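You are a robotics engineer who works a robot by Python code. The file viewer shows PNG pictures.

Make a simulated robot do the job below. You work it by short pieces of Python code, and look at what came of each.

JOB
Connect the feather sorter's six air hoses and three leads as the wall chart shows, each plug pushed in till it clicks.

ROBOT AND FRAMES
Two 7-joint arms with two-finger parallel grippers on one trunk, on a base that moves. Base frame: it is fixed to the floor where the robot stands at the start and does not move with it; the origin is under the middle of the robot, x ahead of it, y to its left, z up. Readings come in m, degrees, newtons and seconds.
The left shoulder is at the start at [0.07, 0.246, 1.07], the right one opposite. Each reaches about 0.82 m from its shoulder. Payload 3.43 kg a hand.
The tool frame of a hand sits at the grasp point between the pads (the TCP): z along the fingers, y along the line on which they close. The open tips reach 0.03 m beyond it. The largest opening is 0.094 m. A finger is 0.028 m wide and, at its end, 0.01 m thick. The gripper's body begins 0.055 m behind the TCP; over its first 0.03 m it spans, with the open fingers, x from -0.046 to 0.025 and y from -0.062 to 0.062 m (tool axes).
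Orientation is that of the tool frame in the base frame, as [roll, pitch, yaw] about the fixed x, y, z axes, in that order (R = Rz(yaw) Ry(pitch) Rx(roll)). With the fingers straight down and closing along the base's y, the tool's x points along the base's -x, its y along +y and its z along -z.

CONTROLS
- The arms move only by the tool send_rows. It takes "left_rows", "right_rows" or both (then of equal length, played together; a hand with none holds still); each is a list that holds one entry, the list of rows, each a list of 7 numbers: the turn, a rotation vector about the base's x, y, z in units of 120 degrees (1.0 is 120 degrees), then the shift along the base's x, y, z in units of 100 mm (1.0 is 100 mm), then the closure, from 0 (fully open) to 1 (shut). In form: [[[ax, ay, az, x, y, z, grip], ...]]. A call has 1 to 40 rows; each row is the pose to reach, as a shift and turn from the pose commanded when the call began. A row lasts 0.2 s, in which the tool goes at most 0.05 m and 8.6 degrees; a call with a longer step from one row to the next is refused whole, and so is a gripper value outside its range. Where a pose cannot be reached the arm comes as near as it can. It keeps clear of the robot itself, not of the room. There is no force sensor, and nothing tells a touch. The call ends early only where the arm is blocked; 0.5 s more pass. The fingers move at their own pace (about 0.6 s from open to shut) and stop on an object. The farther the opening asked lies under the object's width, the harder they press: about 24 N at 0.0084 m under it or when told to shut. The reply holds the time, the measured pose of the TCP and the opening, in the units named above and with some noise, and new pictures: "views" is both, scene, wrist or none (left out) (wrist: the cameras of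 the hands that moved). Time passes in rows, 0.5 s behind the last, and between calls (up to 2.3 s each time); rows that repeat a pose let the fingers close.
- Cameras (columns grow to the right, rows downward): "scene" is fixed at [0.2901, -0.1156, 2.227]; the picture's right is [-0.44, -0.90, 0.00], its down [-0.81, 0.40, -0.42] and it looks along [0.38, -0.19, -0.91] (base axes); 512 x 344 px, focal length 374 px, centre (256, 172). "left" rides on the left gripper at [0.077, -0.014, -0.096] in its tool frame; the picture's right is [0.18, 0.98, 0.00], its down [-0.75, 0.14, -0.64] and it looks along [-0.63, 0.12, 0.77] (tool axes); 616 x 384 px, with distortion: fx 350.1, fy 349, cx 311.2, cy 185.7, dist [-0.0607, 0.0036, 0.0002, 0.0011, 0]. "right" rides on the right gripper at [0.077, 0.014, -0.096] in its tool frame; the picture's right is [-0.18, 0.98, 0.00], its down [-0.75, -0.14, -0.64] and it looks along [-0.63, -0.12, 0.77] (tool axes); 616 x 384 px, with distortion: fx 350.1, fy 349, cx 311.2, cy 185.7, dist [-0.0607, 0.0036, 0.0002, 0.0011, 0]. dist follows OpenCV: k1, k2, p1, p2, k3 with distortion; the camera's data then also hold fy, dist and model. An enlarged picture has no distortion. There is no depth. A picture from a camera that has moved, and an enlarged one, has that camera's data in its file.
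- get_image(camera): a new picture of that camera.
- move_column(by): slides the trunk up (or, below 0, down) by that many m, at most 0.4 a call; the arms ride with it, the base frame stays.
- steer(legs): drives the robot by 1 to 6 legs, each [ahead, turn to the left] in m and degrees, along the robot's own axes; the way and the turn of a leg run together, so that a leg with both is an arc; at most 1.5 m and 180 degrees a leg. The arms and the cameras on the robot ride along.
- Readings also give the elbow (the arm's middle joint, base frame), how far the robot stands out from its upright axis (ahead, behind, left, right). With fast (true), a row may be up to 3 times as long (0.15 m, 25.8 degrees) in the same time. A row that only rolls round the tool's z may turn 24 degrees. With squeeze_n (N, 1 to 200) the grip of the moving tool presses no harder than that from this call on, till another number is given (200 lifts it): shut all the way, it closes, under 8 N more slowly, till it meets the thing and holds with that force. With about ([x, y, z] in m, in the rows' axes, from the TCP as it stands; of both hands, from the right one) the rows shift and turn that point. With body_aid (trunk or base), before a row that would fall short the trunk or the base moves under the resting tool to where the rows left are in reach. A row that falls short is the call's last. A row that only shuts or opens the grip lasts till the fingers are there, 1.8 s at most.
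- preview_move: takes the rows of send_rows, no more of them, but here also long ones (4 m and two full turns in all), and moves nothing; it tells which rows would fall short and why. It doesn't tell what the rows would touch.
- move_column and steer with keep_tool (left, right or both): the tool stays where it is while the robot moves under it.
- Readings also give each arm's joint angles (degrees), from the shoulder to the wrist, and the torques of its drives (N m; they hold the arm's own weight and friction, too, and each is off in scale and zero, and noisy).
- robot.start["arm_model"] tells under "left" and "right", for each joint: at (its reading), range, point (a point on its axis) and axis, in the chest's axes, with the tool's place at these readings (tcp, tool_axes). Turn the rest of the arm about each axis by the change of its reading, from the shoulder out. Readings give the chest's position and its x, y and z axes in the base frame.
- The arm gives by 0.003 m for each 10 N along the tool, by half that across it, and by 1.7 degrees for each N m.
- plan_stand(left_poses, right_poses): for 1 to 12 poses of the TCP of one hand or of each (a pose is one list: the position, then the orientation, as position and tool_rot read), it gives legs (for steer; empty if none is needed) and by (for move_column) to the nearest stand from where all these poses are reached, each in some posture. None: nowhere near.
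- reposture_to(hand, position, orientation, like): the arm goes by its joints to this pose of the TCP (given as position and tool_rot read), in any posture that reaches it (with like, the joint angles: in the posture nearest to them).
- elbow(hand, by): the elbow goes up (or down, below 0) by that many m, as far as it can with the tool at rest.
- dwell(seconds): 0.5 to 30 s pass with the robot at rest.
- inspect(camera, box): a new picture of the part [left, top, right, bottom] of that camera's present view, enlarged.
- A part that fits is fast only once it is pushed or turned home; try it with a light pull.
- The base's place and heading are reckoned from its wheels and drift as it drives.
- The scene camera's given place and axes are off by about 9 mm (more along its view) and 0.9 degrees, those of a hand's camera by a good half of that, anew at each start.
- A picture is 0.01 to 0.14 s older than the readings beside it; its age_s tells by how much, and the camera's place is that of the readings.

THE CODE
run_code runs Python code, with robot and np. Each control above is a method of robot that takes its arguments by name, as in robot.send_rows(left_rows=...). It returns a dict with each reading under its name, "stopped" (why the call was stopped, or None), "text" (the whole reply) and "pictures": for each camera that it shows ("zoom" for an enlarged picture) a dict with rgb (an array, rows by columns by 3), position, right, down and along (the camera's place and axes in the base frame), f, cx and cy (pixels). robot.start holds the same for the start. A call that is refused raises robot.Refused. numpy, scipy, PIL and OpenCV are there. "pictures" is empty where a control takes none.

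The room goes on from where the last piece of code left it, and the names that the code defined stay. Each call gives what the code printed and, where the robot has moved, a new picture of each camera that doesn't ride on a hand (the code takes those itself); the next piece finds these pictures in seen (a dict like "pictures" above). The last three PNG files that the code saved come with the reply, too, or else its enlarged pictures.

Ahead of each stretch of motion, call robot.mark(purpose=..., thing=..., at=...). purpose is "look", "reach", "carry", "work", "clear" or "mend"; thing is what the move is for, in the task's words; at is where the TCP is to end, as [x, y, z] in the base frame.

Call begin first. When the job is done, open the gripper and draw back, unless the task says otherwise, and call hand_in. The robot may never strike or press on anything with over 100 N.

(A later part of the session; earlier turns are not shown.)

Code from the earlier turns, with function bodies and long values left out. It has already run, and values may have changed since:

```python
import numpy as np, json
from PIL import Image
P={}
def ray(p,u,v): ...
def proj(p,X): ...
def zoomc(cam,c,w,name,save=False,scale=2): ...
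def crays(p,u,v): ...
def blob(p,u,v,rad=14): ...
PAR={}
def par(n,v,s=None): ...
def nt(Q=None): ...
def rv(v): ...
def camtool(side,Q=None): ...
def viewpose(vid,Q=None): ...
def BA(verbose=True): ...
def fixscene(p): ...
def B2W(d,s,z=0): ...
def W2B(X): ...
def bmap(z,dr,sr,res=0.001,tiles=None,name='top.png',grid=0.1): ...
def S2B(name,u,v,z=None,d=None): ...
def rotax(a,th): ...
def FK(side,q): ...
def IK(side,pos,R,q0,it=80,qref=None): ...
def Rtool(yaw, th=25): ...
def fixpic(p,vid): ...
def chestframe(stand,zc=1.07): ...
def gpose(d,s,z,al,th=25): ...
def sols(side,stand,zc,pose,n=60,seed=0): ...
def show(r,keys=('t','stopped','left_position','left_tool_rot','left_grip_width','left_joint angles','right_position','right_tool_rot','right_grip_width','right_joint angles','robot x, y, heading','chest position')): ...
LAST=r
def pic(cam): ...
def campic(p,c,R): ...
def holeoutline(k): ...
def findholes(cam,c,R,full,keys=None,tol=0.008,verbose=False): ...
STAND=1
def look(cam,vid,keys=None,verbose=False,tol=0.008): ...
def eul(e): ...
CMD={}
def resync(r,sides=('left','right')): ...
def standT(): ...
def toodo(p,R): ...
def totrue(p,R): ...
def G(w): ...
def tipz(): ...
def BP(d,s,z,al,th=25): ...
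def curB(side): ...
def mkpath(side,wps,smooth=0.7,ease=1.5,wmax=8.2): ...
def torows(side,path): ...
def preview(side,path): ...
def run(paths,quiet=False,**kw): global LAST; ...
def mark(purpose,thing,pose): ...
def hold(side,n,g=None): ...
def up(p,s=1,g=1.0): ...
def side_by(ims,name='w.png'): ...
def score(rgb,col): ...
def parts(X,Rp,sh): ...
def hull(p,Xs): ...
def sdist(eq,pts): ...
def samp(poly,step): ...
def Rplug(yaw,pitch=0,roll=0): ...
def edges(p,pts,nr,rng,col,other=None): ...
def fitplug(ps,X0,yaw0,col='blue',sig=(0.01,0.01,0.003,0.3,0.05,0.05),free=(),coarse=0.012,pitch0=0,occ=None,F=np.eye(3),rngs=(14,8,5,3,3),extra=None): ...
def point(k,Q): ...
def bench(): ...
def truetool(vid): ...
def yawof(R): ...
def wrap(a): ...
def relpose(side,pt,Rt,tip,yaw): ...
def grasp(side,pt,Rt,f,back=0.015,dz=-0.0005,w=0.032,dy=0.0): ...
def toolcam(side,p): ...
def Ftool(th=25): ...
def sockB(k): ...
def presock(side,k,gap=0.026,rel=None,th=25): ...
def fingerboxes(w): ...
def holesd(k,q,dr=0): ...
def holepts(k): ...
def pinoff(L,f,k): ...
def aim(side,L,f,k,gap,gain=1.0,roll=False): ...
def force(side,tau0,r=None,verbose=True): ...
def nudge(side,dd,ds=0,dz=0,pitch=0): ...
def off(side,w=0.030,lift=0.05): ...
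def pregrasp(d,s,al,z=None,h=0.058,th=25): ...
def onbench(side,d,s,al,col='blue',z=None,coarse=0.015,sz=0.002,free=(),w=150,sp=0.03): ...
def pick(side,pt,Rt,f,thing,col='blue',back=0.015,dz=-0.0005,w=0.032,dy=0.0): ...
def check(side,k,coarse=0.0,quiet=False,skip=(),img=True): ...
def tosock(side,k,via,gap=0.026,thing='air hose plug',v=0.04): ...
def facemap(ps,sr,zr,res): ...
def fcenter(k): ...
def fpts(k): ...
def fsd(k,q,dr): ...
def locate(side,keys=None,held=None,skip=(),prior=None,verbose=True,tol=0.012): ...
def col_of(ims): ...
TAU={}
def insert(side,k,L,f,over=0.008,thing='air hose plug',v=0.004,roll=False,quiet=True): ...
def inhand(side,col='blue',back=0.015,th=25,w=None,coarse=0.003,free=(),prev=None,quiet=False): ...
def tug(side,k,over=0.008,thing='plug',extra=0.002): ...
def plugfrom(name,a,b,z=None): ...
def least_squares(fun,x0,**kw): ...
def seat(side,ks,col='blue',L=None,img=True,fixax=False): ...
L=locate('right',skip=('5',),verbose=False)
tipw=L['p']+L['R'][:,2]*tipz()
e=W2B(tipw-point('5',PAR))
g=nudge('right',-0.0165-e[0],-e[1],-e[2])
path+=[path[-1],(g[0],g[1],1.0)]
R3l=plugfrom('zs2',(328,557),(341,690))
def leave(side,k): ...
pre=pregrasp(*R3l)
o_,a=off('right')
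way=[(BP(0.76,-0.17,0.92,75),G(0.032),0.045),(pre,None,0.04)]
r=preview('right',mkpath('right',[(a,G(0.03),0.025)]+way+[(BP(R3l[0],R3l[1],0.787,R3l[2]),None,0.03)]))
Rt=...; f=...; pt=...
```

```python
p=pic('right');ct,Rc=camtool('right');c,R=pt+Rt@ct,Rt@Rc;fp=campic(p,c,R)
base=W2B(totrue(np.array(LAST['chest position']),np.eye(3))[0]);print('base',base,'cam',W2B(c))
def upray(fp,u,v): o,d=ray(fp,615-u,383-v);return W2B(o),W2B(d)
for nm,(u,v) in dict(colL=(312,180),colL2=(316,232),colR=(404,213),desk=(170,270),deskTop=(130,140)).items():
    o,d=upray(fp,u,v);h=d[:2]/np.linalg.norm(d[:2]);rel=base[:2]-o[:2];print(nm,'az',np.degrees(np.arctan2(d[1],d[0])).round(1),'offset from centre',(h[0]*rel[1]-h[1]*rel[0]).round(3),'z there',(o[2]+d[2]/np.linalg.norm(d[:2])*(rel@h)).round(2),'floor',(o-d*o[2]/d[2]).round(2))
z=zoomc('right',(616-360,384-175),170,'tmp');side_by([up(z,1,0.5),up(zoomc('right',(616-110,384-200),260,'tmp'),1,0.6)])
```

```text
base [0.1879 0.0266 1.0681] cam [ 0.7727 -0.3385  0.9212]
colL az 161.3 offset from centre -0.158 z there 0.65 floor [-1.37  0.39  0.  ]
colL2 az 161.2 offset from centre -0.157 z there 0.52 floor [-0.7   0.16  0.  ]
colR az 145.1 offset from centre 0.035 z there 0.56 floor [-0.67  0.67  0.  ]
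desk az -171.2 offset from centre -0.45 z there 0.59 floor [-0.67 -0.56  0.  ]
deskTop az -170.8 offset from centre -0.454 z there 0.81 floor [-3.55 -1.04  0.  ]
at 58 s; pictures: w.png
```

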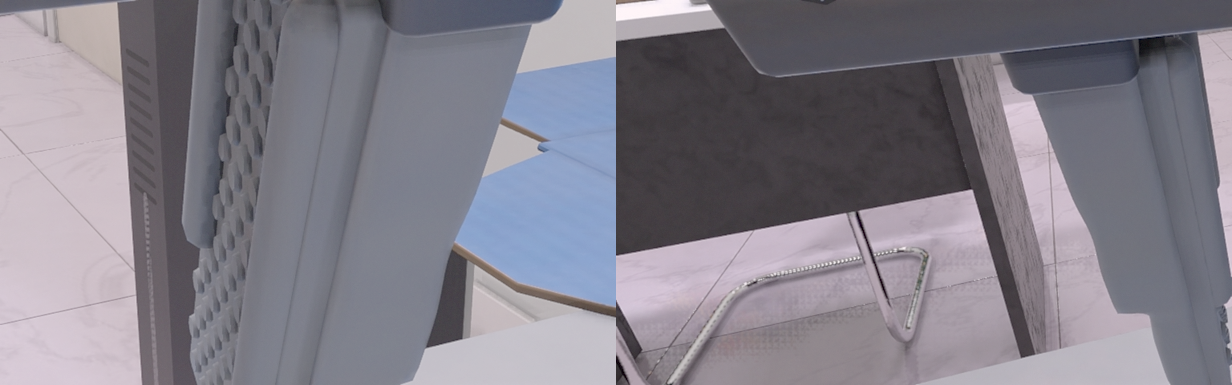

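```python
h=pick('right',pt,Rt,f,'fourth air hose plug',back=0.017)
def drive(legs,**kw):
    global LAST,STAND
    c0,A0=np.array(LAST['chest position']),np.array(LAST['chest axes']).T
    r=robot.steer(legs=legs,**kw);LAST=r;c1,A1=np.array(r['chest position']),np.array(r['chest axes']).T
    yaw=np.arctan2(A1[1,0],A1[0,0])-np.arctan2(A0[1,0],A0[0,0]);dR=rotax([0,0,1],yaw)
    for s in CMD:
        if kw.get('keep_tool') in(s,'both'): continue
        CMD[s][0]=c1*[1,1,0]+dR@(CMD[s][0]-c0*[1,1,0]);CMD[s][1]=dR@CMD[s][1]
    old=PAR[f'st_{STAND}'].copy();STAND+=1;PAR[f'st_{STAND}']=old;baseinfo()
    if r['stopped']: print('STOPPED',r['text'])
    for s in CMD: print(s,*curB(s),(W2B(np.array(r[s+'_position'])-CMD[s][0])*1e3).round(1))
    return r
def baseinfo():
    c,A=totrue(np.array(LAST['chest position']),np.array(LAST['chest axes']).T);print('base',W2B(c).round(3),'heading',round(np.degrees(np.arctan2(A[1,0],A[0,0])-PAR['phi'][0]),1),'stands out',LAST['stands out'])
if h['rel'][0]>0.0153 and abs(h['rel'][2])<0.002:
    mark('carry','air hose plug to valve 3',presock('right','3'))
    run({'right':mkpath('right',[(BP(0.638,-0.298,0.83,166),None,0.025),(BP(0.68,-0.14,0.88,80),None,0.04),(BP(0.765,0.09,0.85,0),None,0.04)])})
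    drive([[0.09,0]])
    Lc,f,o=tosock('right','3',[])
```

```text
right t 60.0 tip [ 0.6295 -0.3017  0.7844] 171.4 25.0 err mm [-0.9  0.2  4.1] [-0.3 -0.6 -0. ] w 0.0131 q [  90   62   77   92  -35 -118 -102] elb [ 0.43 -0.46  1.06] chest z 1.0696
in hand: front mm [15.86 -0.12 -0.48] yaw,pitch [-0.02  0.92] edges 87 87
right t 65.4 tip [0.765 0.09  0.85 ] 0.0 25.0 err mm [ 1.1 -0.  -1.3] [ 0.3  0.1 -0.2] w 0.0127 q [110   2  62  81 -70 -73 101] elb [ 0.54 -0.2   1.16] chest z 1.0716
base [0.279 0.028 1.071] heading 0.5 stands out [0.59, 0.272, 0.496, 0.313]
left [0.8201 0.5007 0.87  ] 41.0 25.0 [ 0.2 -0.1 -0. ]
right [0.8552 0.0907 0.85  ] 0.0 25.0 [-0.7  0.7 -0.6]
right t 68.5 tip [0.8967 0.106  0.8304] 0.0 25.0 err mm [ 0.2  0.8 -2.1] [ 0.3  0.1 -0.1] w 0.0127 q [104  -5  62  65 -69 -71  93] elb [ 0.63 -0.17  1.13] chest z 1.0716
in hand: front mm [15.49 -0.14 -0.54] yaw,pitch [0.23 0.75] edges 83 83
marks 3:36/36 4:48/48 #2:29/29 #4:29/29 #5:32/32 | shift mm [-1.8  2.7 -0.5] deg [-0.09 -0.13 -0.21]
front - socket mm [-26.22   4.4   -1.97] pin tip [-16.73   4.38  -1.86] yaw,pitch [-0.08  0.67]
at 69 s; pictures: scene, w.png
```

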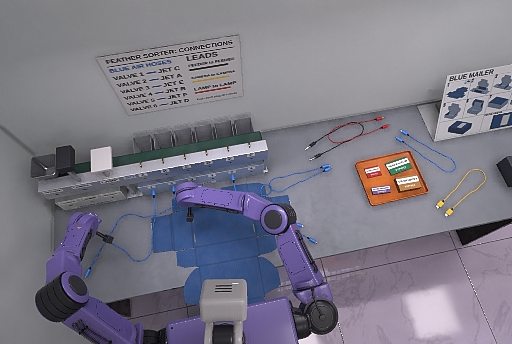

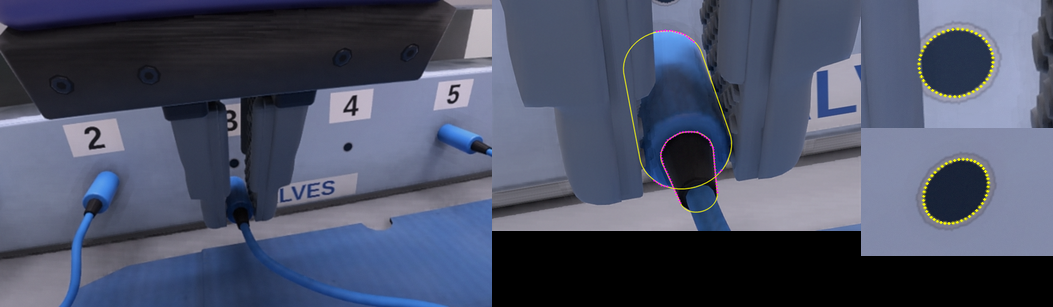

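```python
def plugin(side,k,L,f,thing='air hose plug',over=0.008,seatmin=0.0,**kw):
    L,f,o=insert(side,k,L,f,over=over,thing=thing,**kw)
    print('tips from face mm',round((f['rel'][0]-o[0])*1e3,1))
    if o[0]>seatmin: return tug(side,k,over=over,thing=thing,extra=0.0025)
    print('NOT HOME');return False
plugin('right','3',Lc,f)
side_by([bmap(0.787,(0.55,0.97),(-0.55,-0.05),0.0008,grid=0.05,name=None),bmap(0.787,(0.55,0.97),(0.15,0.65),0.0008,grid=0.05,name=None)])
```

```text
right t 70.7 tip [0.9309 0.1016 0.8324] 0.1 25.1 err mm [-6.8  1.3 -0.2] [ 0.5  1.  -0.1] w 0.0127 q [100  -7  64  54 -68 -73  85] elb [ 0.63 -0.16  1.11] chest z 1.0742
push N (d,s,z) [16.1  3.1  1.7] res [ 0.84  0.1  -0.55 -0.1   0.07  0.04 -0.08]
front - socket mm [ 0.4  -0.03  0.14] pin tip [ 9.89 -0.04 -0.14] yaw,pitch [-0.07 -1.68]
tips from face mm 15.8
pull N 5.7 front - socket mm [ 0.27 -0.05  0.19] pin tip [ 9.77 -0.04  0.01] yaw,pitch [ 0.07 -1.05]
HOLDS
at 72 s; pictures: scene, w.png
```

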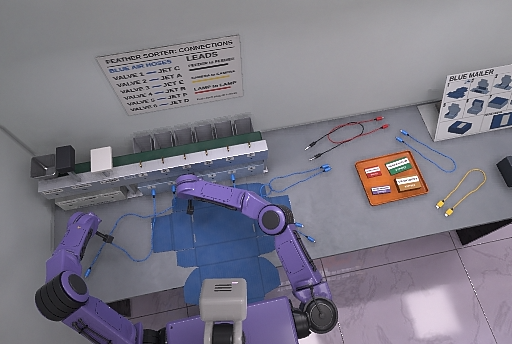

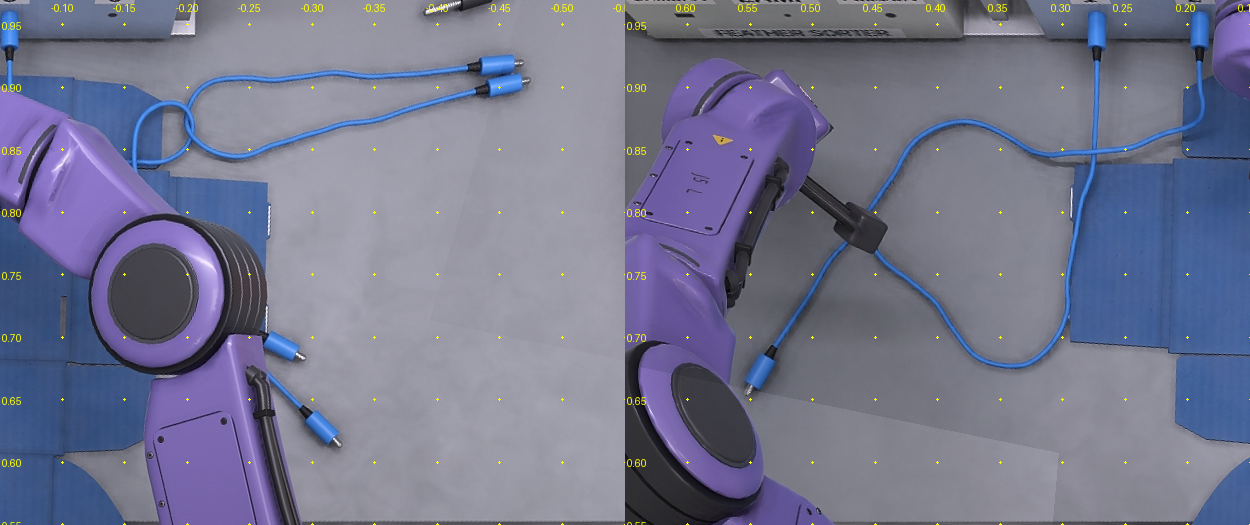

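```python
L1l=(0.852,0.540,41)
w0=leave('right','3');pre=pregrasp(0.899,-0.432,-82)
mark('reach','fifth air hose plug',BP(0.894,-0.41,0.788,-82))
pr=mkpath('right',[w0,(BP(0.82,-0.05,0.92,-25),G(0.032),0.045),(BP(0.86,-0.33,0.90,-75),None,0.045),(pre,None,0.035)])
run({'right':pr,'left':mkpath('left',[(pregrasp(*L1l),None,0.015)])})
pt,Rt,fl=onbench('right',0.901,-0.454,-80,coarse=0.007,w=200);a=up(fl['ims'][0],0.8)
pt,Rt,fu=onbench('right',0.918,-0.448,-85,coarse=0.007,w=200);side_by([up(pic('right')),a,up(fu['ims'][0],0.5)])
```

```text
right t 76.7 tip [ 0.8953 -0.4057  0.8395] -82.0 25.0 err mm [-0.8  1.1 -2.2] [ 0.  -0.3 -0.1] w 0.0321 q [118  37  34  72 -56 -83 132] elb [ 0.58 -0.38  1.17] chest z 1.0711
left t 76.7 tip [0.832  0.5226 0.8395] 41.0 25.0 err mm [-1.5  1.  -0.5] [ 0.2 -0.2 -0.1] w 0.0317 q [144  26 -11  98 -46 -28  66] elb [0.52 0.4  1.27] chest z 1.0711
plug centre [ 0.9015 -0.4573  0.7878] al -77.8 pitch 1.1 edges 196 196
plug centre [ 0.9178 -0.4517  0.7876] al -84.6 pitch 1.6 edges 161 161
at 77 s; pictures: scene, w.png
```

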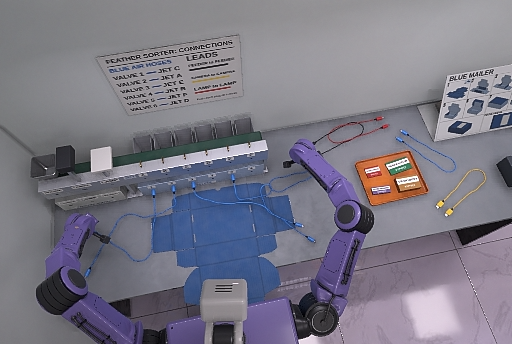

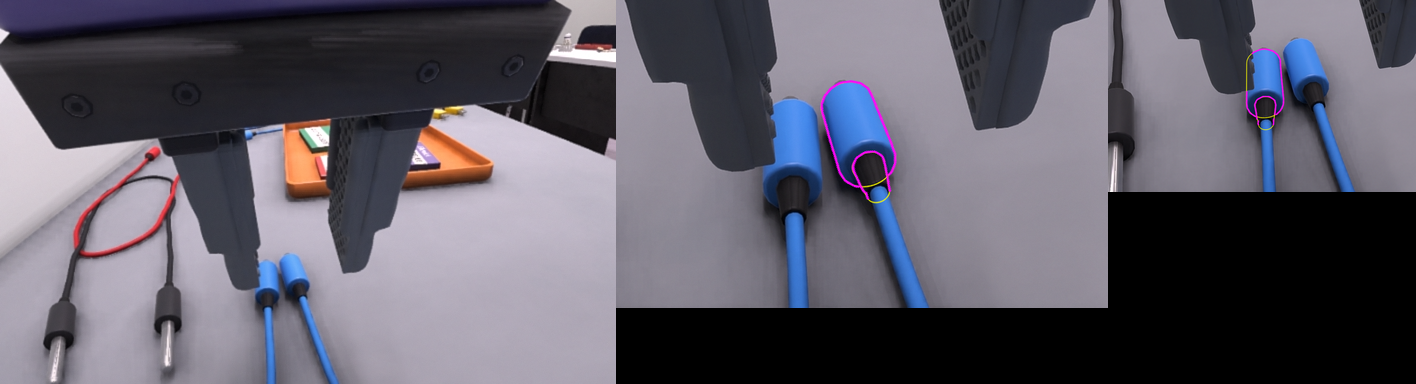

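```python
u=fl['R'][:,0]*[1,1,0];u/=np.linalg.norm(u);lf=np.cross([0,0,1],u);ya=np.arctan2(u[1],u[0])
tip=fl['X']-u*(0.0258+0.026)-lf*0.0005;tip[2]=fl['X'][2]+0.0003
g=relpose('right',pt,Rt,tip,ya);g2=relpose('right',pt,Rt,tip-lf*0.032-u*0.012+[0,0,0.002],ya);g3=relpose('right',pt,Rt,tip-lf*0.032-u*0.012+[0,0,0.02],ya)
mark('reach','hose behind the touching plug',g)
path=mkpath('right',[((g[0]+[0,0,0.022],g[1]),G(0.008),0.02),(g,None,0.01)],smooth=0.4);path+=[path[-1],(g[0],g[1],1.0)];run({'right':path})
side_by([up(pic('right'))],'w0.png')
if 0.001<LAST['right_grip_width']<0.006:
    mark('carry','touching plug, drawn aside',g2)
    path=mkpath('right',[(g2,None,0.012)]);path+=[path[-1],(g2[0],g2[1],G(0.02))];run({'right':path},quiet=True)
    pre=pregrasp(0.9178,-0.4517,-84.6,h=0.045);mark('reach','fifth air hose plug',BP(0.9178,-0.448,0.788,-84.6))
    run({'right':mkpath('right',[(g3,G(0.025),0.02),(pre,G(0.030),0.025)])})
    pt,Rt,f=onbench('right',0.9178,-0.4517,-84.6,coarse=0.008,w=180)
```

```text
right t 78.6 tip [ 0.8922 -0.4194  0.7891] -77.7 25.0 err mm [ 0.8  0.8 -1. ] [ 0.  -0.4 -0.1] w 0.0027 q [113  39  33  72 -63 -75 128] elb [ 0.57 -0.39  1.14] chest z 1.0707
right t 82.1 tip [ 0.9158 -0.4308  0.8278] -84.6 25.0 err mm [ 0.2  0.2 -1.3] [ 0.1 -0.2 -0.1] w 0.0301 q [111  35  37  60 -54 -84 128] elb [ 0.59 -0.37  1.14] chest z 1.073
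plug centre [ 0.9176 -0.4508  0.7881] al -84.7 pitch 1.1 edges 206 206
at 82 s; pictures: scene, w0.png, w.png
```

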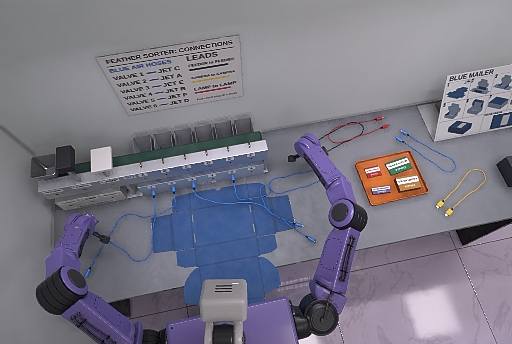

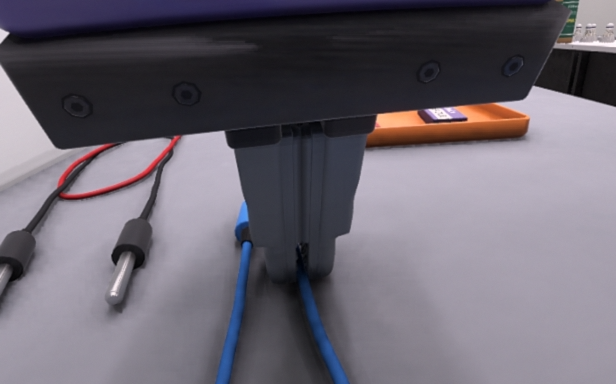

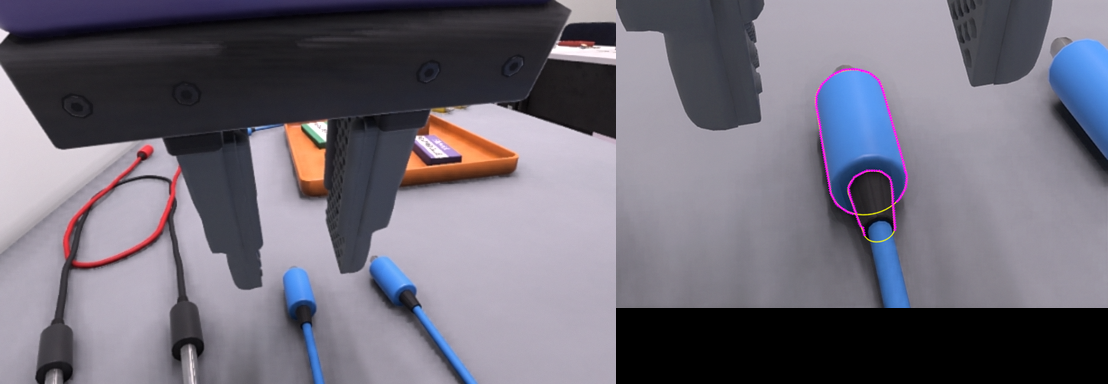

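```python
BACK={'left':0.0168,'right':0.018}
def goodgrip(side,h,wr=(0.011,0.0145)):
    ok=h['rel'][0]>0.0153 and h['rel'][0]<0.021 and abs(h['rel'][2])<0.0025 and wr[0]<LAST[side+'_grip_width']<wr[1] and abs(h['pitch'])<0.09
    if not ok: print('GRIP NOT GOOD')
    return ok
h=pick('right',pt,Rt,f,'fifth air hose plug',back=BACK['right'],dz=0.0004,w=0.026)
if goodgrip('right',h):
    Lc,f,o=tosock('right','6',[(BP(0.912,-0.44,0.83,-82),None,0.025),(BP(0.85,-0.29,0.875,-40),None,0.04),(BP(0.84,-0.155,0.855,-4),None,0.04)])
```

```text
right t 83.7 tip [ 0.9164 -0.4453  0.789 ] -84.6 25.0 err mm [ 1.8  0.5 -1.1] [ 0.2 -0.1 -0.1] w 0.0128 q [106  34  36  56 -55 -78 125] elb [ 0.6  -0.37  1.12] chest z 1.073
in hand: front mm [16.72 -0.14 -0.3 ] yaw,pitch [-0.07  1.  ] edges 72 72
right t 87.4 tip [ 0.8958 -0.134   0.8303] 0.0 25.0 err mm [ 1.9  1.2 -0.5] [ 0.5  0.2 -0.2] w 0.0127 q [115  33  51  96 -78 -59  81] elb [ 0.59 -0.36  1.16] chest z 1.0704
in hand: front mm [16.81 -0.12 -0.15] yaw,pitch [-0.18  1.67] edges 81 81
marks 6:36/36 #5:30/30 | shift mm [-0.7  2.  -0.4] deg [ 0.01  0.02 -0.03]
front - socket mm [-25.41   4.42  -0.93] pin tip [-15.92   4.34  -0.71] yaw,pitch [-0.5   1.34]
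at 87 s; pictures: scene, w.png
```

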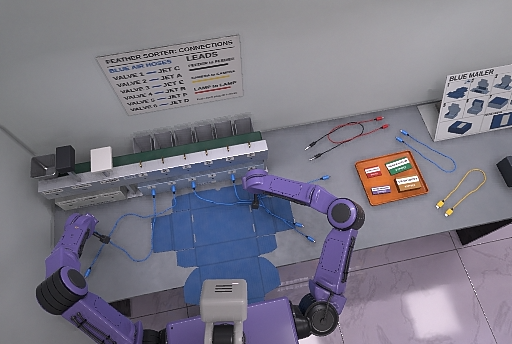

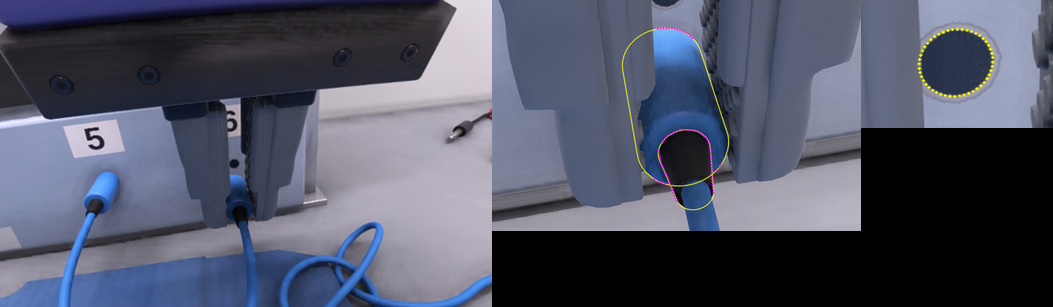

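```python
plugin('right','6',Lc,f,quiet=False)
```

```text
right t 89.6 tip [ 0.9292 -0.1386  0.8314] 0.5 24.5 err mm [-6.4  0.6 -0. ] [ 0.6  0.9 -0.2] w 0.0125 q [111  31  53  87 -73 -60  73] elb [ 0.6  -0.35  1.15] chest z 1.0712
push N (d,s,z) [19.2  1.2 -0.1] res [-0.09 -0.49  0.   -0.64  0.08 -0.01 -0.02]
in hand: front mm [17.48 -0.19 -0.51] yaw,pitch [0.01 2.  ] edges 82 82
marks #5:54/54 | shift mm [-1.7  1.7 -0.5] deg [-0.01 -0.01 -0.  ]
front - socket mm [ 1.19  0.25 -0.25] pin tip [10.69  0.31 -0.19] yaw,pitch [0.36 0.36]
tips from face mm 16.3
pull N 1.9 front - socket mm [ 1.17  0.19 -0.3 ] pin tip [10.67  0.26 -0.17] yaw,pitch [0.39 0.79]
HOLDS
at 90 s; pictures: scene, w.png
```

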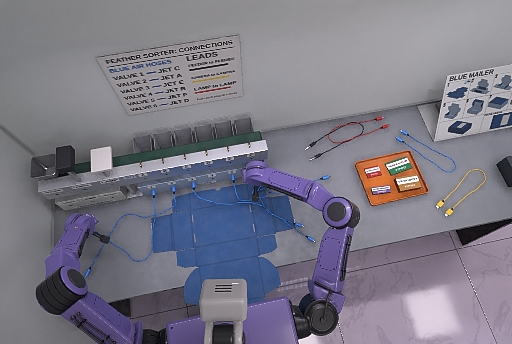

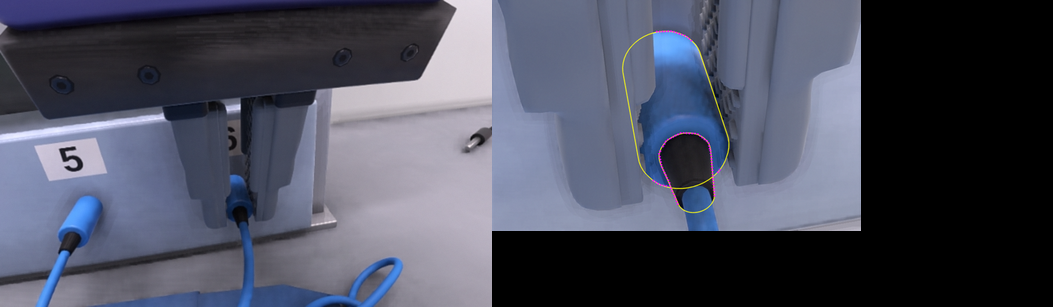

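```python
def pinoff(L,f,k):
    X=L['p']+L['R']@f['X'];a=L['R']@f['R'][:,0];b=W2B(a);o=W2B(X-point(k,PAR));tp=W2B(X+a*f['sh']['pin']-point(k,PAR));s=''
    if tp[0]>0.003: o=o.copy();o[0]+=np.clip(o[2]-0.00012,-0.0007,0.0007)/0.58;s='(depth with the pin on the axis)'
    print('front - socket mm',(o*1e3).round(2),s,'pin tip',(tp*1e3).round(2),'yaw,pitch',np.degrees([np.arctan2(b[1],b[0]),np.arcsin(b[2])]).round(2));return o,a
bmap(0.787,(0.57,0.97),(-0.5,0.15),0.00055,grid=0.05)
```

```text
at 90 s; pictures: top.png
```

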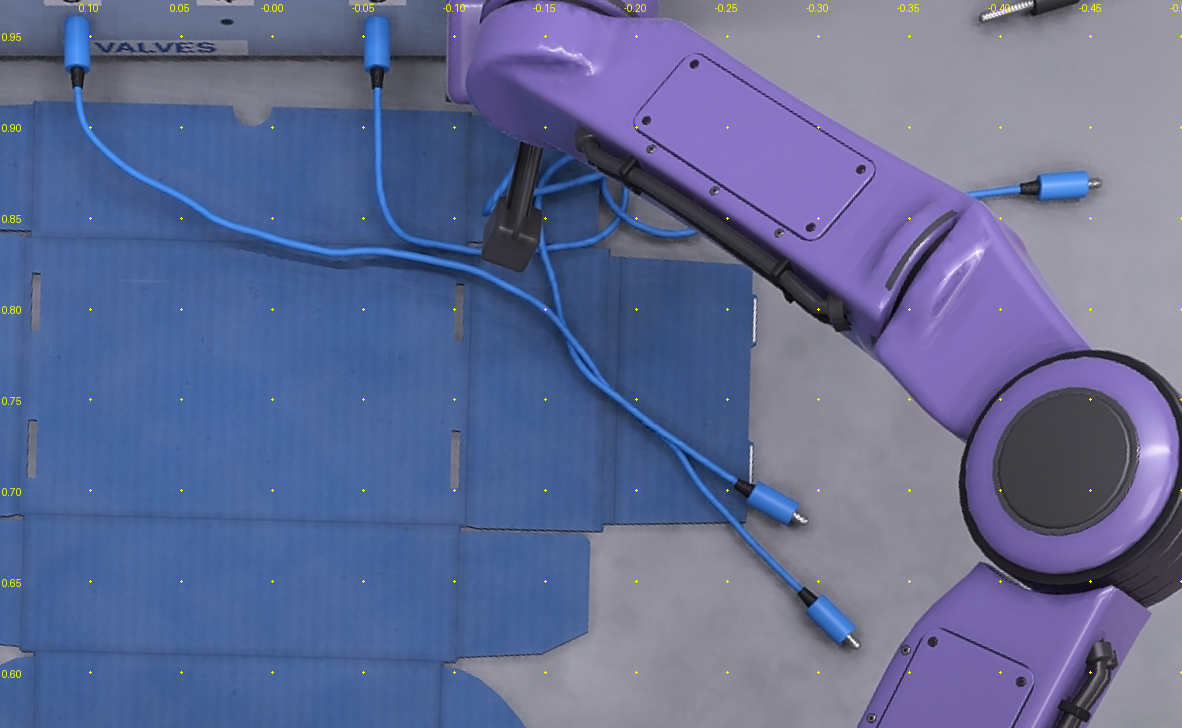

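```python
ps=fixscene(P['scene']);a=zoomc('scene',proj(ps,B2W(0.75,-0.2,0.787)),86,'tmp');im=Image.fromarray(a['rgb']).crop((150,80,400,280)).resize((750,600),Image.LANCZOS)
side_by([im])
o_,a=off('right')
for al in(-122,238):
    way=[(BP(0.78,-0.2,0.92,al/2),G(0.032),0.045),(pregrasp(0.692,-0.277,al),None,0.04)]
    preview('right',mkpath('right',[(a,G(0.03),0.025)]+way+[(BP(0.692,-0.277,0.787,al),None,0.03)]))
```

```text
21 rows: every row is in reach
35 rows: right hand would fall short: row 26, 27 (row 26: the arm would meet the robot's body; short by 0.001 m and 18.0 degrees; another posture of the arm reaches the last pose; with body_aid the robot looks for a place from which the rows are in reach)
at 90 s; pictures: scene, w.png
```

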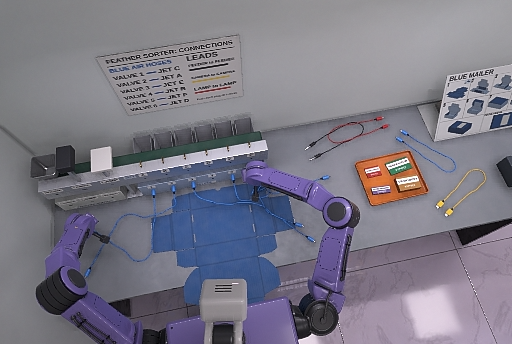

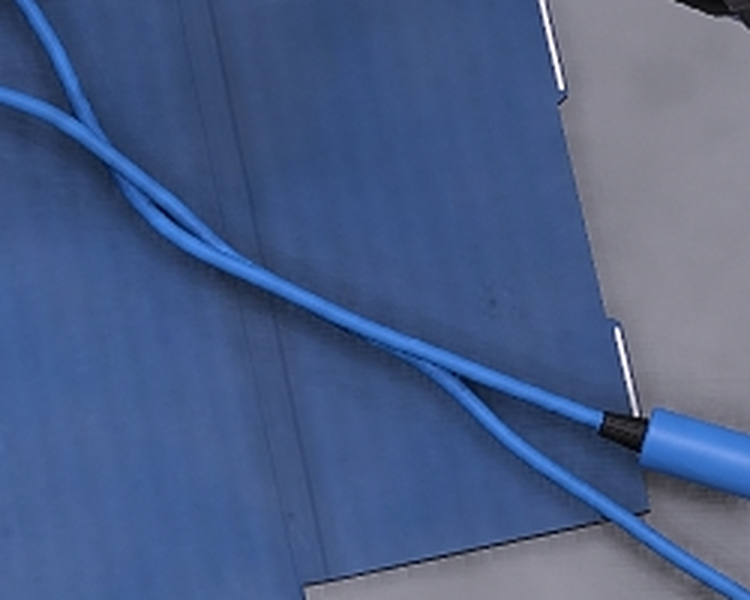

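```python
TH={'left':25,'right':25}
_inhand=inhand;_presock=presock
def inhand(side,col='blue',back=0.015,**kw): return _inhand(side,col,back,th=TH[side],**kw)
def presock(side,k,gap=0.026,rel=None): return _presock(side,k,gap,rel,th=TH[side])
print('jet',S2B('zs4',700,160,z=PAR['org'][2]+0.162),'lamp front',[S2B('zs1',580,128,z=z) for z in(1.08,1.12)],'post',S2B('zs1',745,172,z=PAR['org'][2]+0.162),S2B('zs1',455,225,z=PAR['org'][2]+0.162))
pre=pregrasp(0.692,-0.277,-122,th=10,h=0.05);o_,a=off('right')
way=[(BP(0.78,-0.2,0.92,-60,17),G(0.03),0.045),(pre,None,0.04)]
r=preview('right',mkpath('right',[(a,G(0.03),0.025)]+way+[(BP(0.692,-0.277,0.787,-122,10),None,0.03)]))
if 'every row is in reach' in r:
    w0=leave('right','6');TH['right']=10;mark('reach',"free plug of valve 5's hose",BP(0.692,-0.277,0.787,-122,10))
    run({'right':mkpath('right',[w0]+way)});pt,Rt,f=onbench('right',0.692,-0.277,-122,sz=0.004,sp=0.1)
```

```text
jet [ 0.961  -0.1363  0.992 ] lamp front [array([0.9289, 0.4053, 1.08  ]), array([0.907 , 0.3897, 1.12  ])] post [0.9481 0.3833 0.992 ] [0.9481 0.4828 0.992 ]
21 rows: every row is in reach
right t 95.4 tip [ 0.6977 -0.2679  0.8362] -122.0 10.0 err mm [ 1.   0.3 -0.2] [ 0.  -0.2 -0.2] w 0.03 q [152  18   5 120 -26 -53 164] elb [ 0.5  -0.31  1.3 ] chest z 1.0724
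plug centre [ 0.6916 -0.2784  0.7856] al -118.6 pitch 2.1 edges 215 212
at 95 s; pictures: scene, w.png
```

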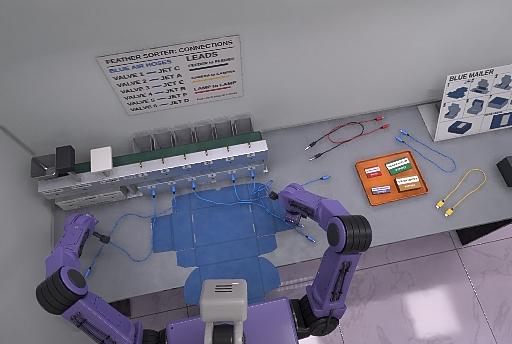

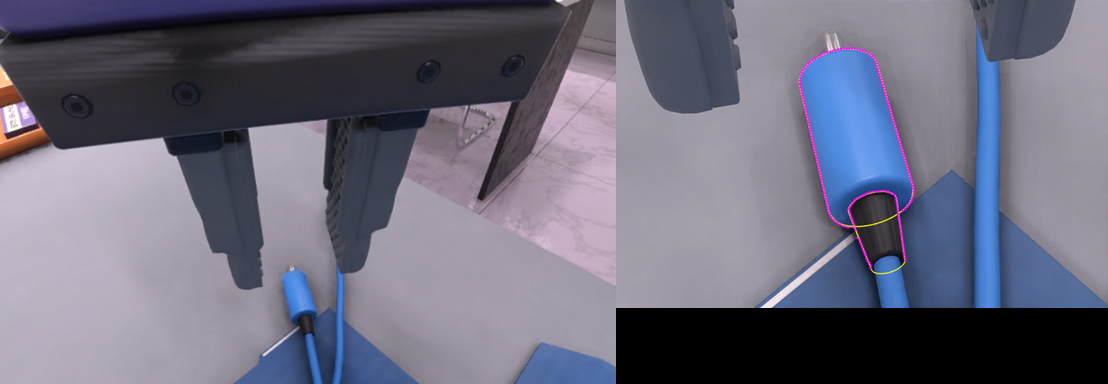

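```python
p=pic('right');ct,Rc=camtool('right');fp=campic(p,pt+Rt@ct,Rt@Rc)
for uv in[(479,198),(462,146)]: o_,d_=upray(fp,*uv);print('desk foot',(o_-d_*o_[2]/d_[2]).round(2))
def level(f,z=None,k=0.5):
    "the plug as lying level, its height blended with the known one"
    L=f['sh']['L'];c=f['X']-f['R'][:,0]*L/2;z=bench()+0.007 if z is None else z;c=c.copy();c[2]=c[2]*(1-k)+z*k
    R=Rplug(f['yaw']);return dict(f,X=c+R[:,0]*L/2,R=R)
h=pick('right',pt,Rt,level(f),"free plug of valve 5's hose",back=0.0175,dz=0.0008,w=0.020,dy=0.0008)
```

```text
desk foot [-0.5  -0.53  0.  ]
desk foot [-0.83 -0.79  0.  ]
right t 97.2 tip [ 0.6934 -0.2741  0.7871] -118.5 10.0 err mm [-0.8  1.2  3.8] [ 0.2 -0.4 -0.3] w 0.0126 q [146   9  -1 120 -20 -39 150] elb [ 0.54 -0.27  1.29] chest z 1.0723
in hand: front mm [16.18 -0.06 -2.38] yaw,pitch [-0.04  0.54] edges 81 81
at 97 s; pictures: scene, w.png
```

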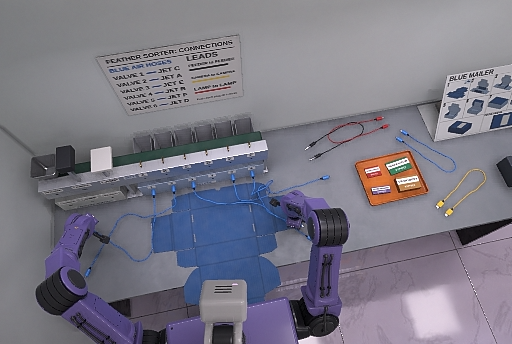

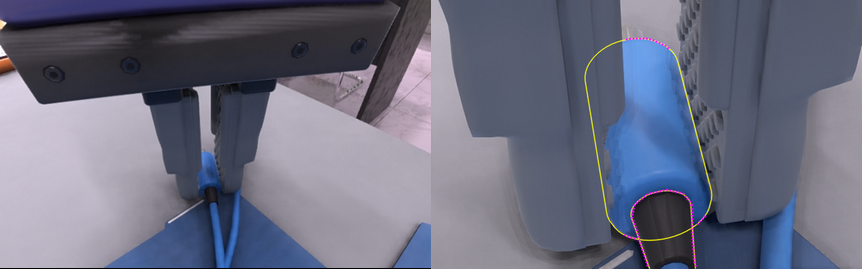

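```python
Lc,f,o=tosock('right','F',[(BP(0.698,-0.268,0.835,-114,10),None,0.02),(BP(0.77,-0.20,0.92,-55,10),None,0.04),(BP(0.84,-0.14,0.947,-4,10),None,0.035)])
```

```text
right t 101.8 tip [ 0.8963 -0.134   0.9474] 0.0 10.0 err mm [ 1.7 -1.7 -1.3] [ 0.3  0.  -0.3] w 0.0126 q [130  21  42  78 -29 -77  58] elb [ 0.58 -0.3   1.24] chest z 1.0729
in hand: front mm [16.59 -0.14 -2.97] yaw,pitch [-0.04  0.42] edges 86 86
marks 4:40/48 E:47/48 F:31/31 #4:54/54 #5:54/54 #6:37/37 #E:24/24 | shift mm [-1.4  2.2 -0.1] deg [-0.09 -0.21 -0.08]
front - socket mm [-25.32   3.88  -0.82]  pin tip [-15.82   3.79  -0.75] yaw,pitch [-0.5   0.42]
at 102 s; pictures: scene, w.png
```

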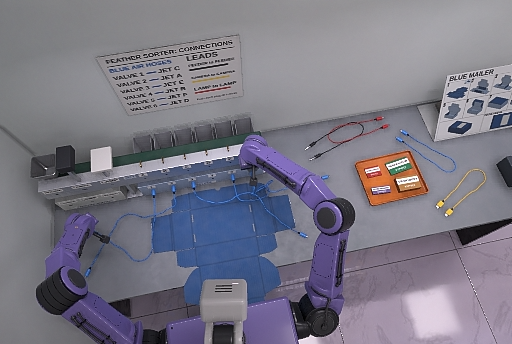

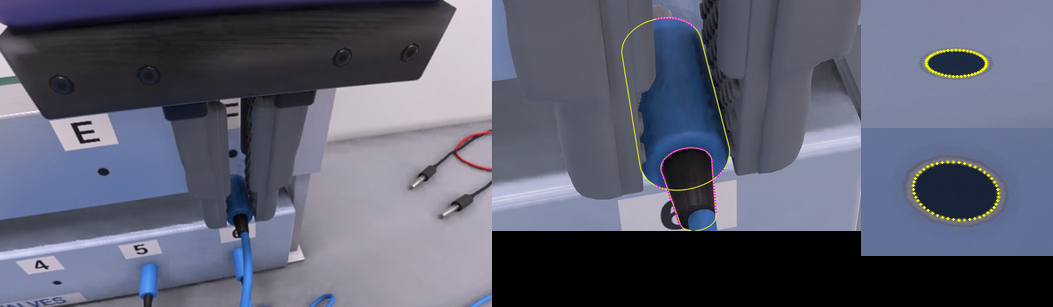

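```python
def pinoff(L,f,k):
    X=L['p']+L['R']@f['X'];a=L['R']@f['R'][:,0];b=W2B(a);o=W2B(X-point(k,PAR));tp=W2B(X+a*f['sh']['pin']-point(k,PAR));s=''
    v=W2B(X-a*0.02-(L['p']+L['R']@np.array([0.075,0,-0.096])));sl=-v[2]/v[0]
    if tp[0]>0.003: o=o.copy();o[0]+=np.clip(o[2]-0.00012,-0.0009,0.0009)/sl;s='(axis-corrected depth)'
    print('front - socket mm',(o*1e3).round(2),s,'pin tip',(tp*1e3).round(2),'yaw,pitch',np.degrees([np.arctan2(b[1],b[0]),np.arcsin(b[2])]).round(2));return o,a
plugin('right','F',Lc,f,quiet=False,over=0.0085)
```

```text
right t 103.9 tip [ 0.9301 -0.138   0.9481] 0.5 10.4 err mm [-7.9  0.6  0.3] [ 0.6  1.2 -0.1] w 0.0126 q [125  18  43  67 -26 -82  54] elb [ 0.59 -0.29  1.22] chest z 1.0712
push N (d,s,z) [18.8  0.7  2. ] res [ 0.41  0.37 -0.41  0.    0.05  0.03 -0.06]
in hand: front mm [15.99 -0.08 -2.34] yaw,pitch [0.09 0.97] edges 87 87
marks E:45/48 #4:53/53 #5:54/54 #6:46/46 #E:54/54 | shift mm [-2.4  2.8 -0.7] deg [-0.26 -0.17 -0.15]
front - socket mm [0.09 0.17 0.48] (axis-corrected depth) pin tip [9.31 0.22 0.51] yaw,pitch [0.27 0.22]
tips from face mm 15.9
pull N 6.4 front - socket mm [-0.01  0.16  0.55] (axis-corrected depth) pin tip [9.14 0.2  0.73] yaw,pitch [0.22 1.1 ]
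HOLDS
at 105 s; pictures: scene, w.png
```

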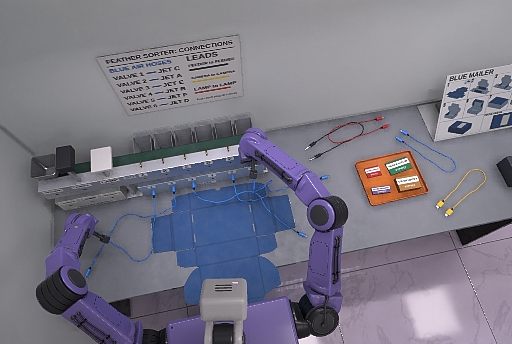

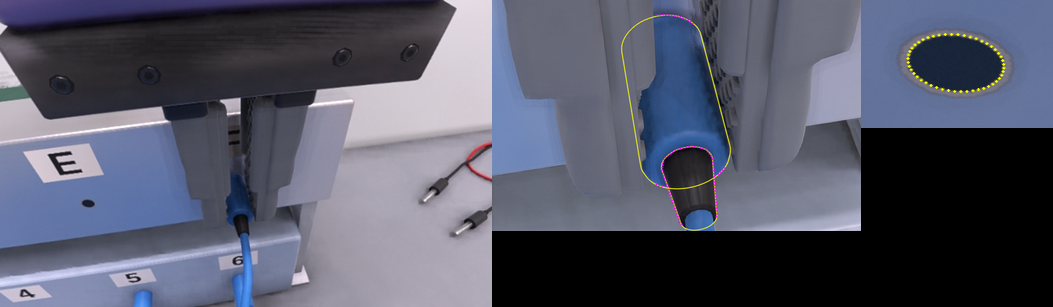

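```python
w0=leave('right','F')
L=locate('right',verbose=True);e=W2B(L['p']+L['R'][:,2]*tipz()-point('F',PAR));print(e*1e3)
s_=seat('right',['F','5'],L=L,img=False);s_=seat('right',['F','5'],L=L,fixax=True)
```

```text
marks E:45/48 #4:54/54 #5:54/54 #6:46/46 #E:54/54 #F:9/13 | shift mm [-0.7  2.5 -1.7] deg [-0.14 -0.13 -0.06]
[-19.4842   0.3966   2.5858]
seat F [ 0.72 -0.11 -0.64] [0.08 1.72] 162 162
seat 5 [ 1.33  0.63 -1.9 ] [-0.15  0.21] 108 108
seat F [ 0.03 -0.02 -0.04] [0.08 1.07] 154 150
seat 5 [ 0.32  0.03 -0.02] [-0.17  0.15] 107 107
at 106 s; pictures: scene, w.png
```

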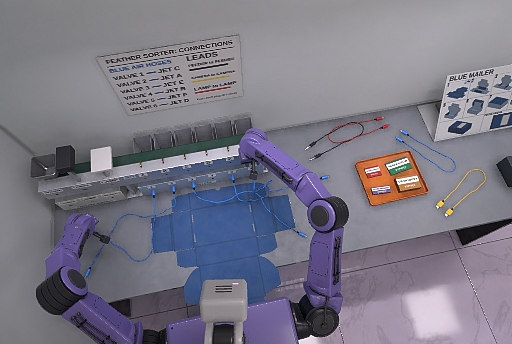

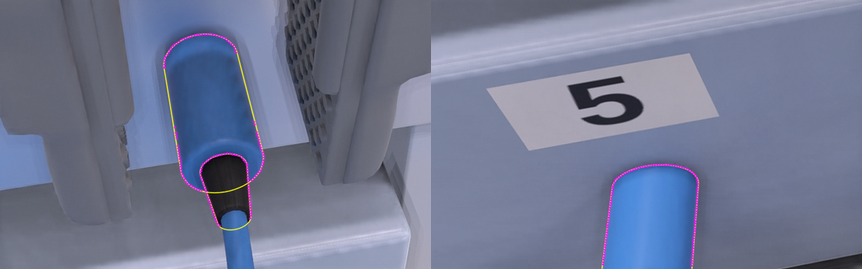

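```python
rest=BP(0.68,-0.24,1.02,20,20);mark('clear','plug in jet F',rest)
run({'right':mkpath('right',[w0,(rest,G(0.032),0.04)])})
pt,Rt,f=onbench('left',*L1l)
Image.open('w.png').save('w0.png');bmap(0.787,(0.57,0.97),(-0.1,0.65),0.0009,grid=0.05)
```

```text
right t 108.1 tip [ 0.68 -0.24  1.02] 20.0 20.0 err mm [ 1.8 -0.6  0.4] [ 0.2 -0.1  0.1] w 0.0321 q [ 163   82   46  133  -40 -106   64] elb [ 0.39 -0.5   1.12] chest z 1.0705
plug centre [0.85  0.533 0.787] al 46.7 pitch 0.8 edges 215 215
at 108 s; pictures: scene, w.png, w0.png, top.png
```

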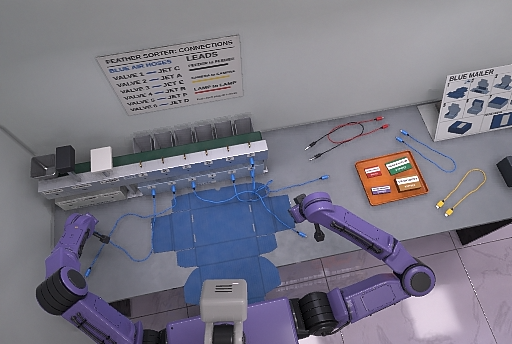

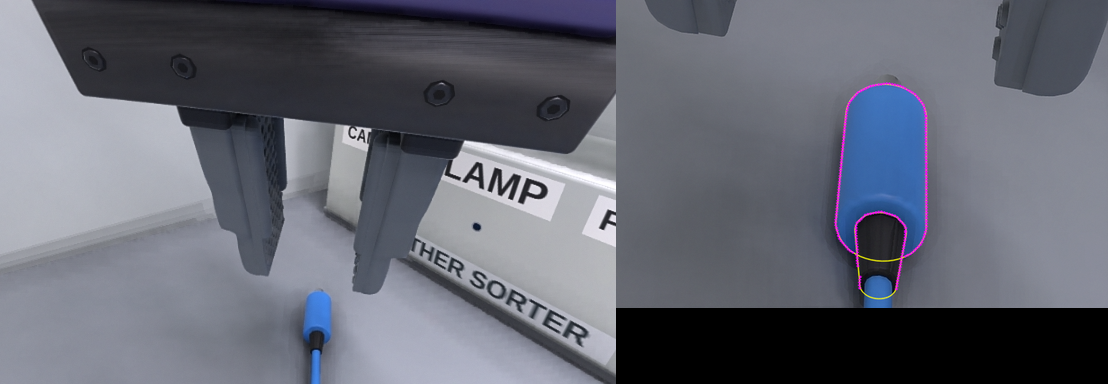

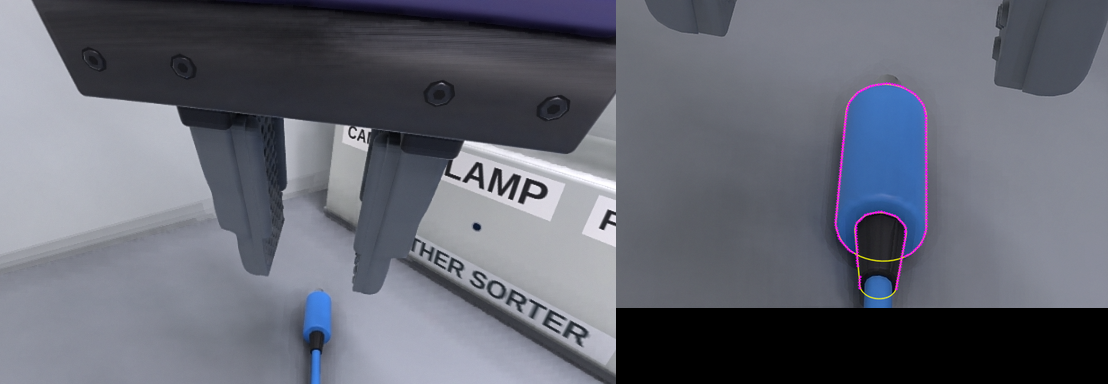

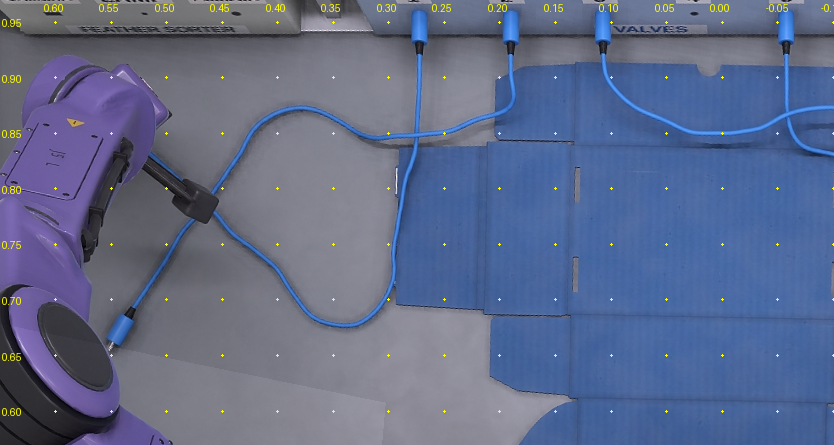

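```python
h=pick('left',pt,Rt,level(f),"free plug of valve 1's hose",back=BACK['left'],dz=0.0003)
if goodgrip('left',h):
    Lc,f,o=tosock('left','C',[(BP(0.835,0.518,0.83,44),None,0.025),(BP(0.78,0.33,0.91,20),None,0.045),(BP(0.82,0.13,0.945,2),None,0.04)])
```

```text
left t 109.9 tip [0.8467 0.5305 0.7872] 46.8 25.0 err mm [-0.5  0.  -0.7] [ 0.2  0.1 -0.3] w 0.0127 q [132  23 -10  91 -43 -25  71] elb [0.56 0.39 1.23] chest z 1.0705
in hand: front mm [17.36  0.15 -0.63] yaw,pitch [-0.26  0.25] edges 81 79
left t 113.8 tip [0.8952 0.101  0.9456] 0.0 25.0 err mm [-1.   0.9 -1.2] [ 0.3 -0.  -0.1] w 0.0127 q [142   1  30  88 -30 -48  61] elb [0.55 0.26 1.28] chest z 1.071
in hand: front mm [16.79  0.13  0.33] yaw,pitch [-0.08  1.48] edges 69 69
marks A:47/48 B:48/48 C:25/25 D:48/48 #1:54/54 #2:54/54 #3:40/40 #4:54/54 #5:54/54 #A:29/29 #B:29/29 #D:27/27 | shift mm [-0.1  0.3 -0.9] deg [ 0.11 -0.02  0.05]
front - socket mm [-27.73  -0.92  -0.4 ]  pin tip [-18.23  -0.95  -0.18] yaw,pitch [-0.2   1.35]
at 114 s; pictures: scene, w.png
```

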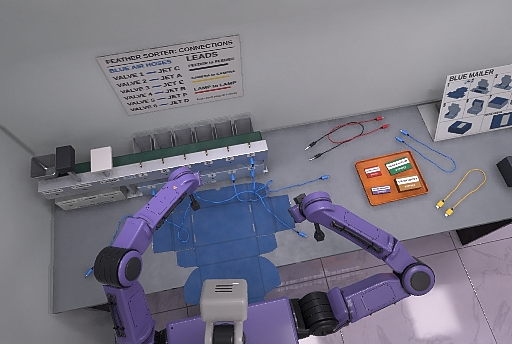

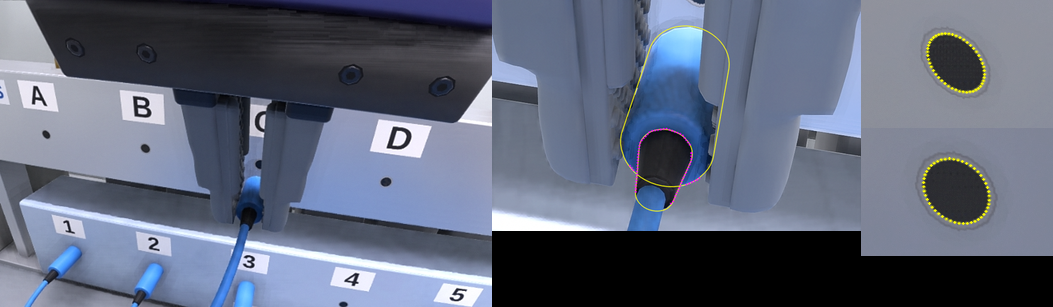

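```python
_score=score
def score(rgb,col):
    if col=='blue':
        a=rgb.astype(np.float32)+4;r,b=a[...,0],a[...,2];return np.clip(np.maximum(((b-r)/(b+r)-0.30)/0.22,(b-r-55)/60*(b>200)),0,1)
    return _score(rgb,col)
Lc,f,o=check('left','C',img=False)
plugin('left','C',Lc,f)
```

```text
in hand: front mm [17.15  0.08 -0.17] yaw,pitch [-0.19  0.93] edges 83 83
marks A:47/48 B:48/48 C:25/25 D:48/48 #1:54/54 #2:54/54 #3:40/40 #4:54/54 #5:54/54 #A:29/29 #B:29/29 #D:27/27 | shift mm [-0.1  0.3 -0.9] deg [ 0.11 -0.02  0.05]
front - socket mm [-27.37  -0.96  -0.91]  pin tip [-17.87  -1.01  -0.78] yaw,pitch [-0.31  0.79]
left t 115.9 tip [0.9305 0.1019 0.9465] 0.3 25.0 err mm [-8.8  0.5 -0.2] [ 0.6  1.  -0.2] w 0.0127 q [136   1  32  78 -29 -54  59] elb [0.57 0.26 1.26] chest z 1.0716
push N (d,s,z) [18.1 -2.1  5.6] res [-0.52 -0.43  0.03 -0.52  0.03 -0.04 -0.02]
front - socket mm [ 0.36 -0.07  0.21] (axis-corrected depth) pin tip [ 9.72 -0.04  0.14] yaw,pitch [ 0.21 -0.43]
tips from face mm 17.0
pull N 3.8 front - socket mm [ 0.34 -0.08  0.2 ] (axis-corrected depth) pin tip [ 9.73 -0.05  0.19] yaw,pitch [ 0.22 -0.03]
HOLDS
at 117 s; pictures: scene, w.png
```

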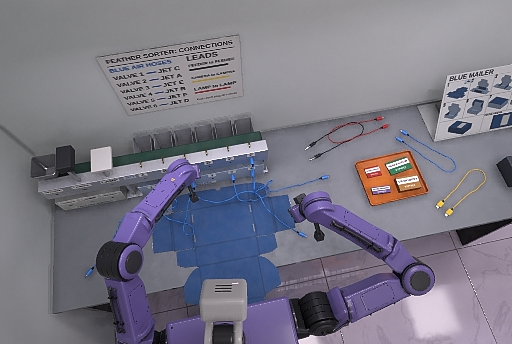

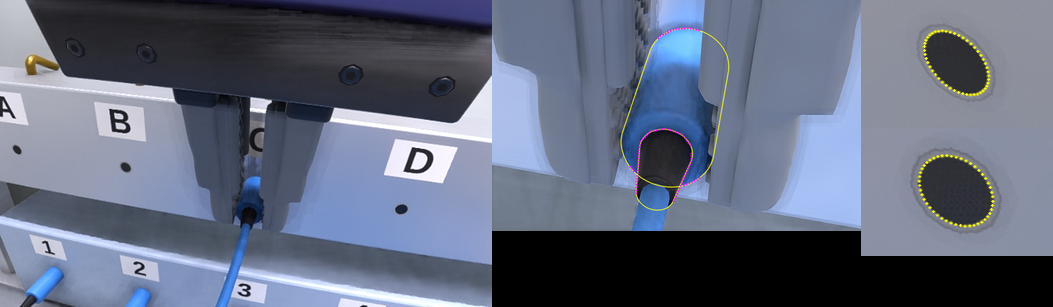

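```python
def gonext(side,k,way,plug,thing,th=25,col='blue',h=0.055,z=None,other=None,**kw):
    pre=pregrasp(*plug,th=th,h=h,z=z);o_,a=off(side);gp=BP(plug[0],plug[1],z or 0.787,plug[2],th)
    w=way+[(pre,G(0.032),0.04)]
    r=preview(side,mkpath(side,([(a,G(0.03),0.025)] if k else [])+w+[(gp,None,0.03)]))
    if 'every row is in reach' not in r: return None
    w0=[leave(side,k)] if k else [];TH[side]=th;mark('reach',thing,gp)
    run({side:mkpath(side,w0+w),**(other or {})});return onbench(side,*plug,col=col,z=z,**kw)
res=gonext('left','C',[(BP(0.74,0.34,0.97,70,20),G(0.032),0.045)],(0.669,0.538,151),"free plug of valve 2's hose",th=18)
```

```text
24 rows: every row is in reach
left t 122.4 tip [0.6856 0.5288 0.8393] 151.0 18.0 err mm [ 0.6  0.3 -1. ] [ 0.1  0.4 -0. ] w 0.031 q [140  10 -28  98  11 -61 142] elb [0.55 0.34 1.27] chest z 1.0723
plug centre [0.6713 0.5362 0.7871] al 134.1 pitch 0.7 edges 216 216
at 122 s; pictures: scene, w.png
```

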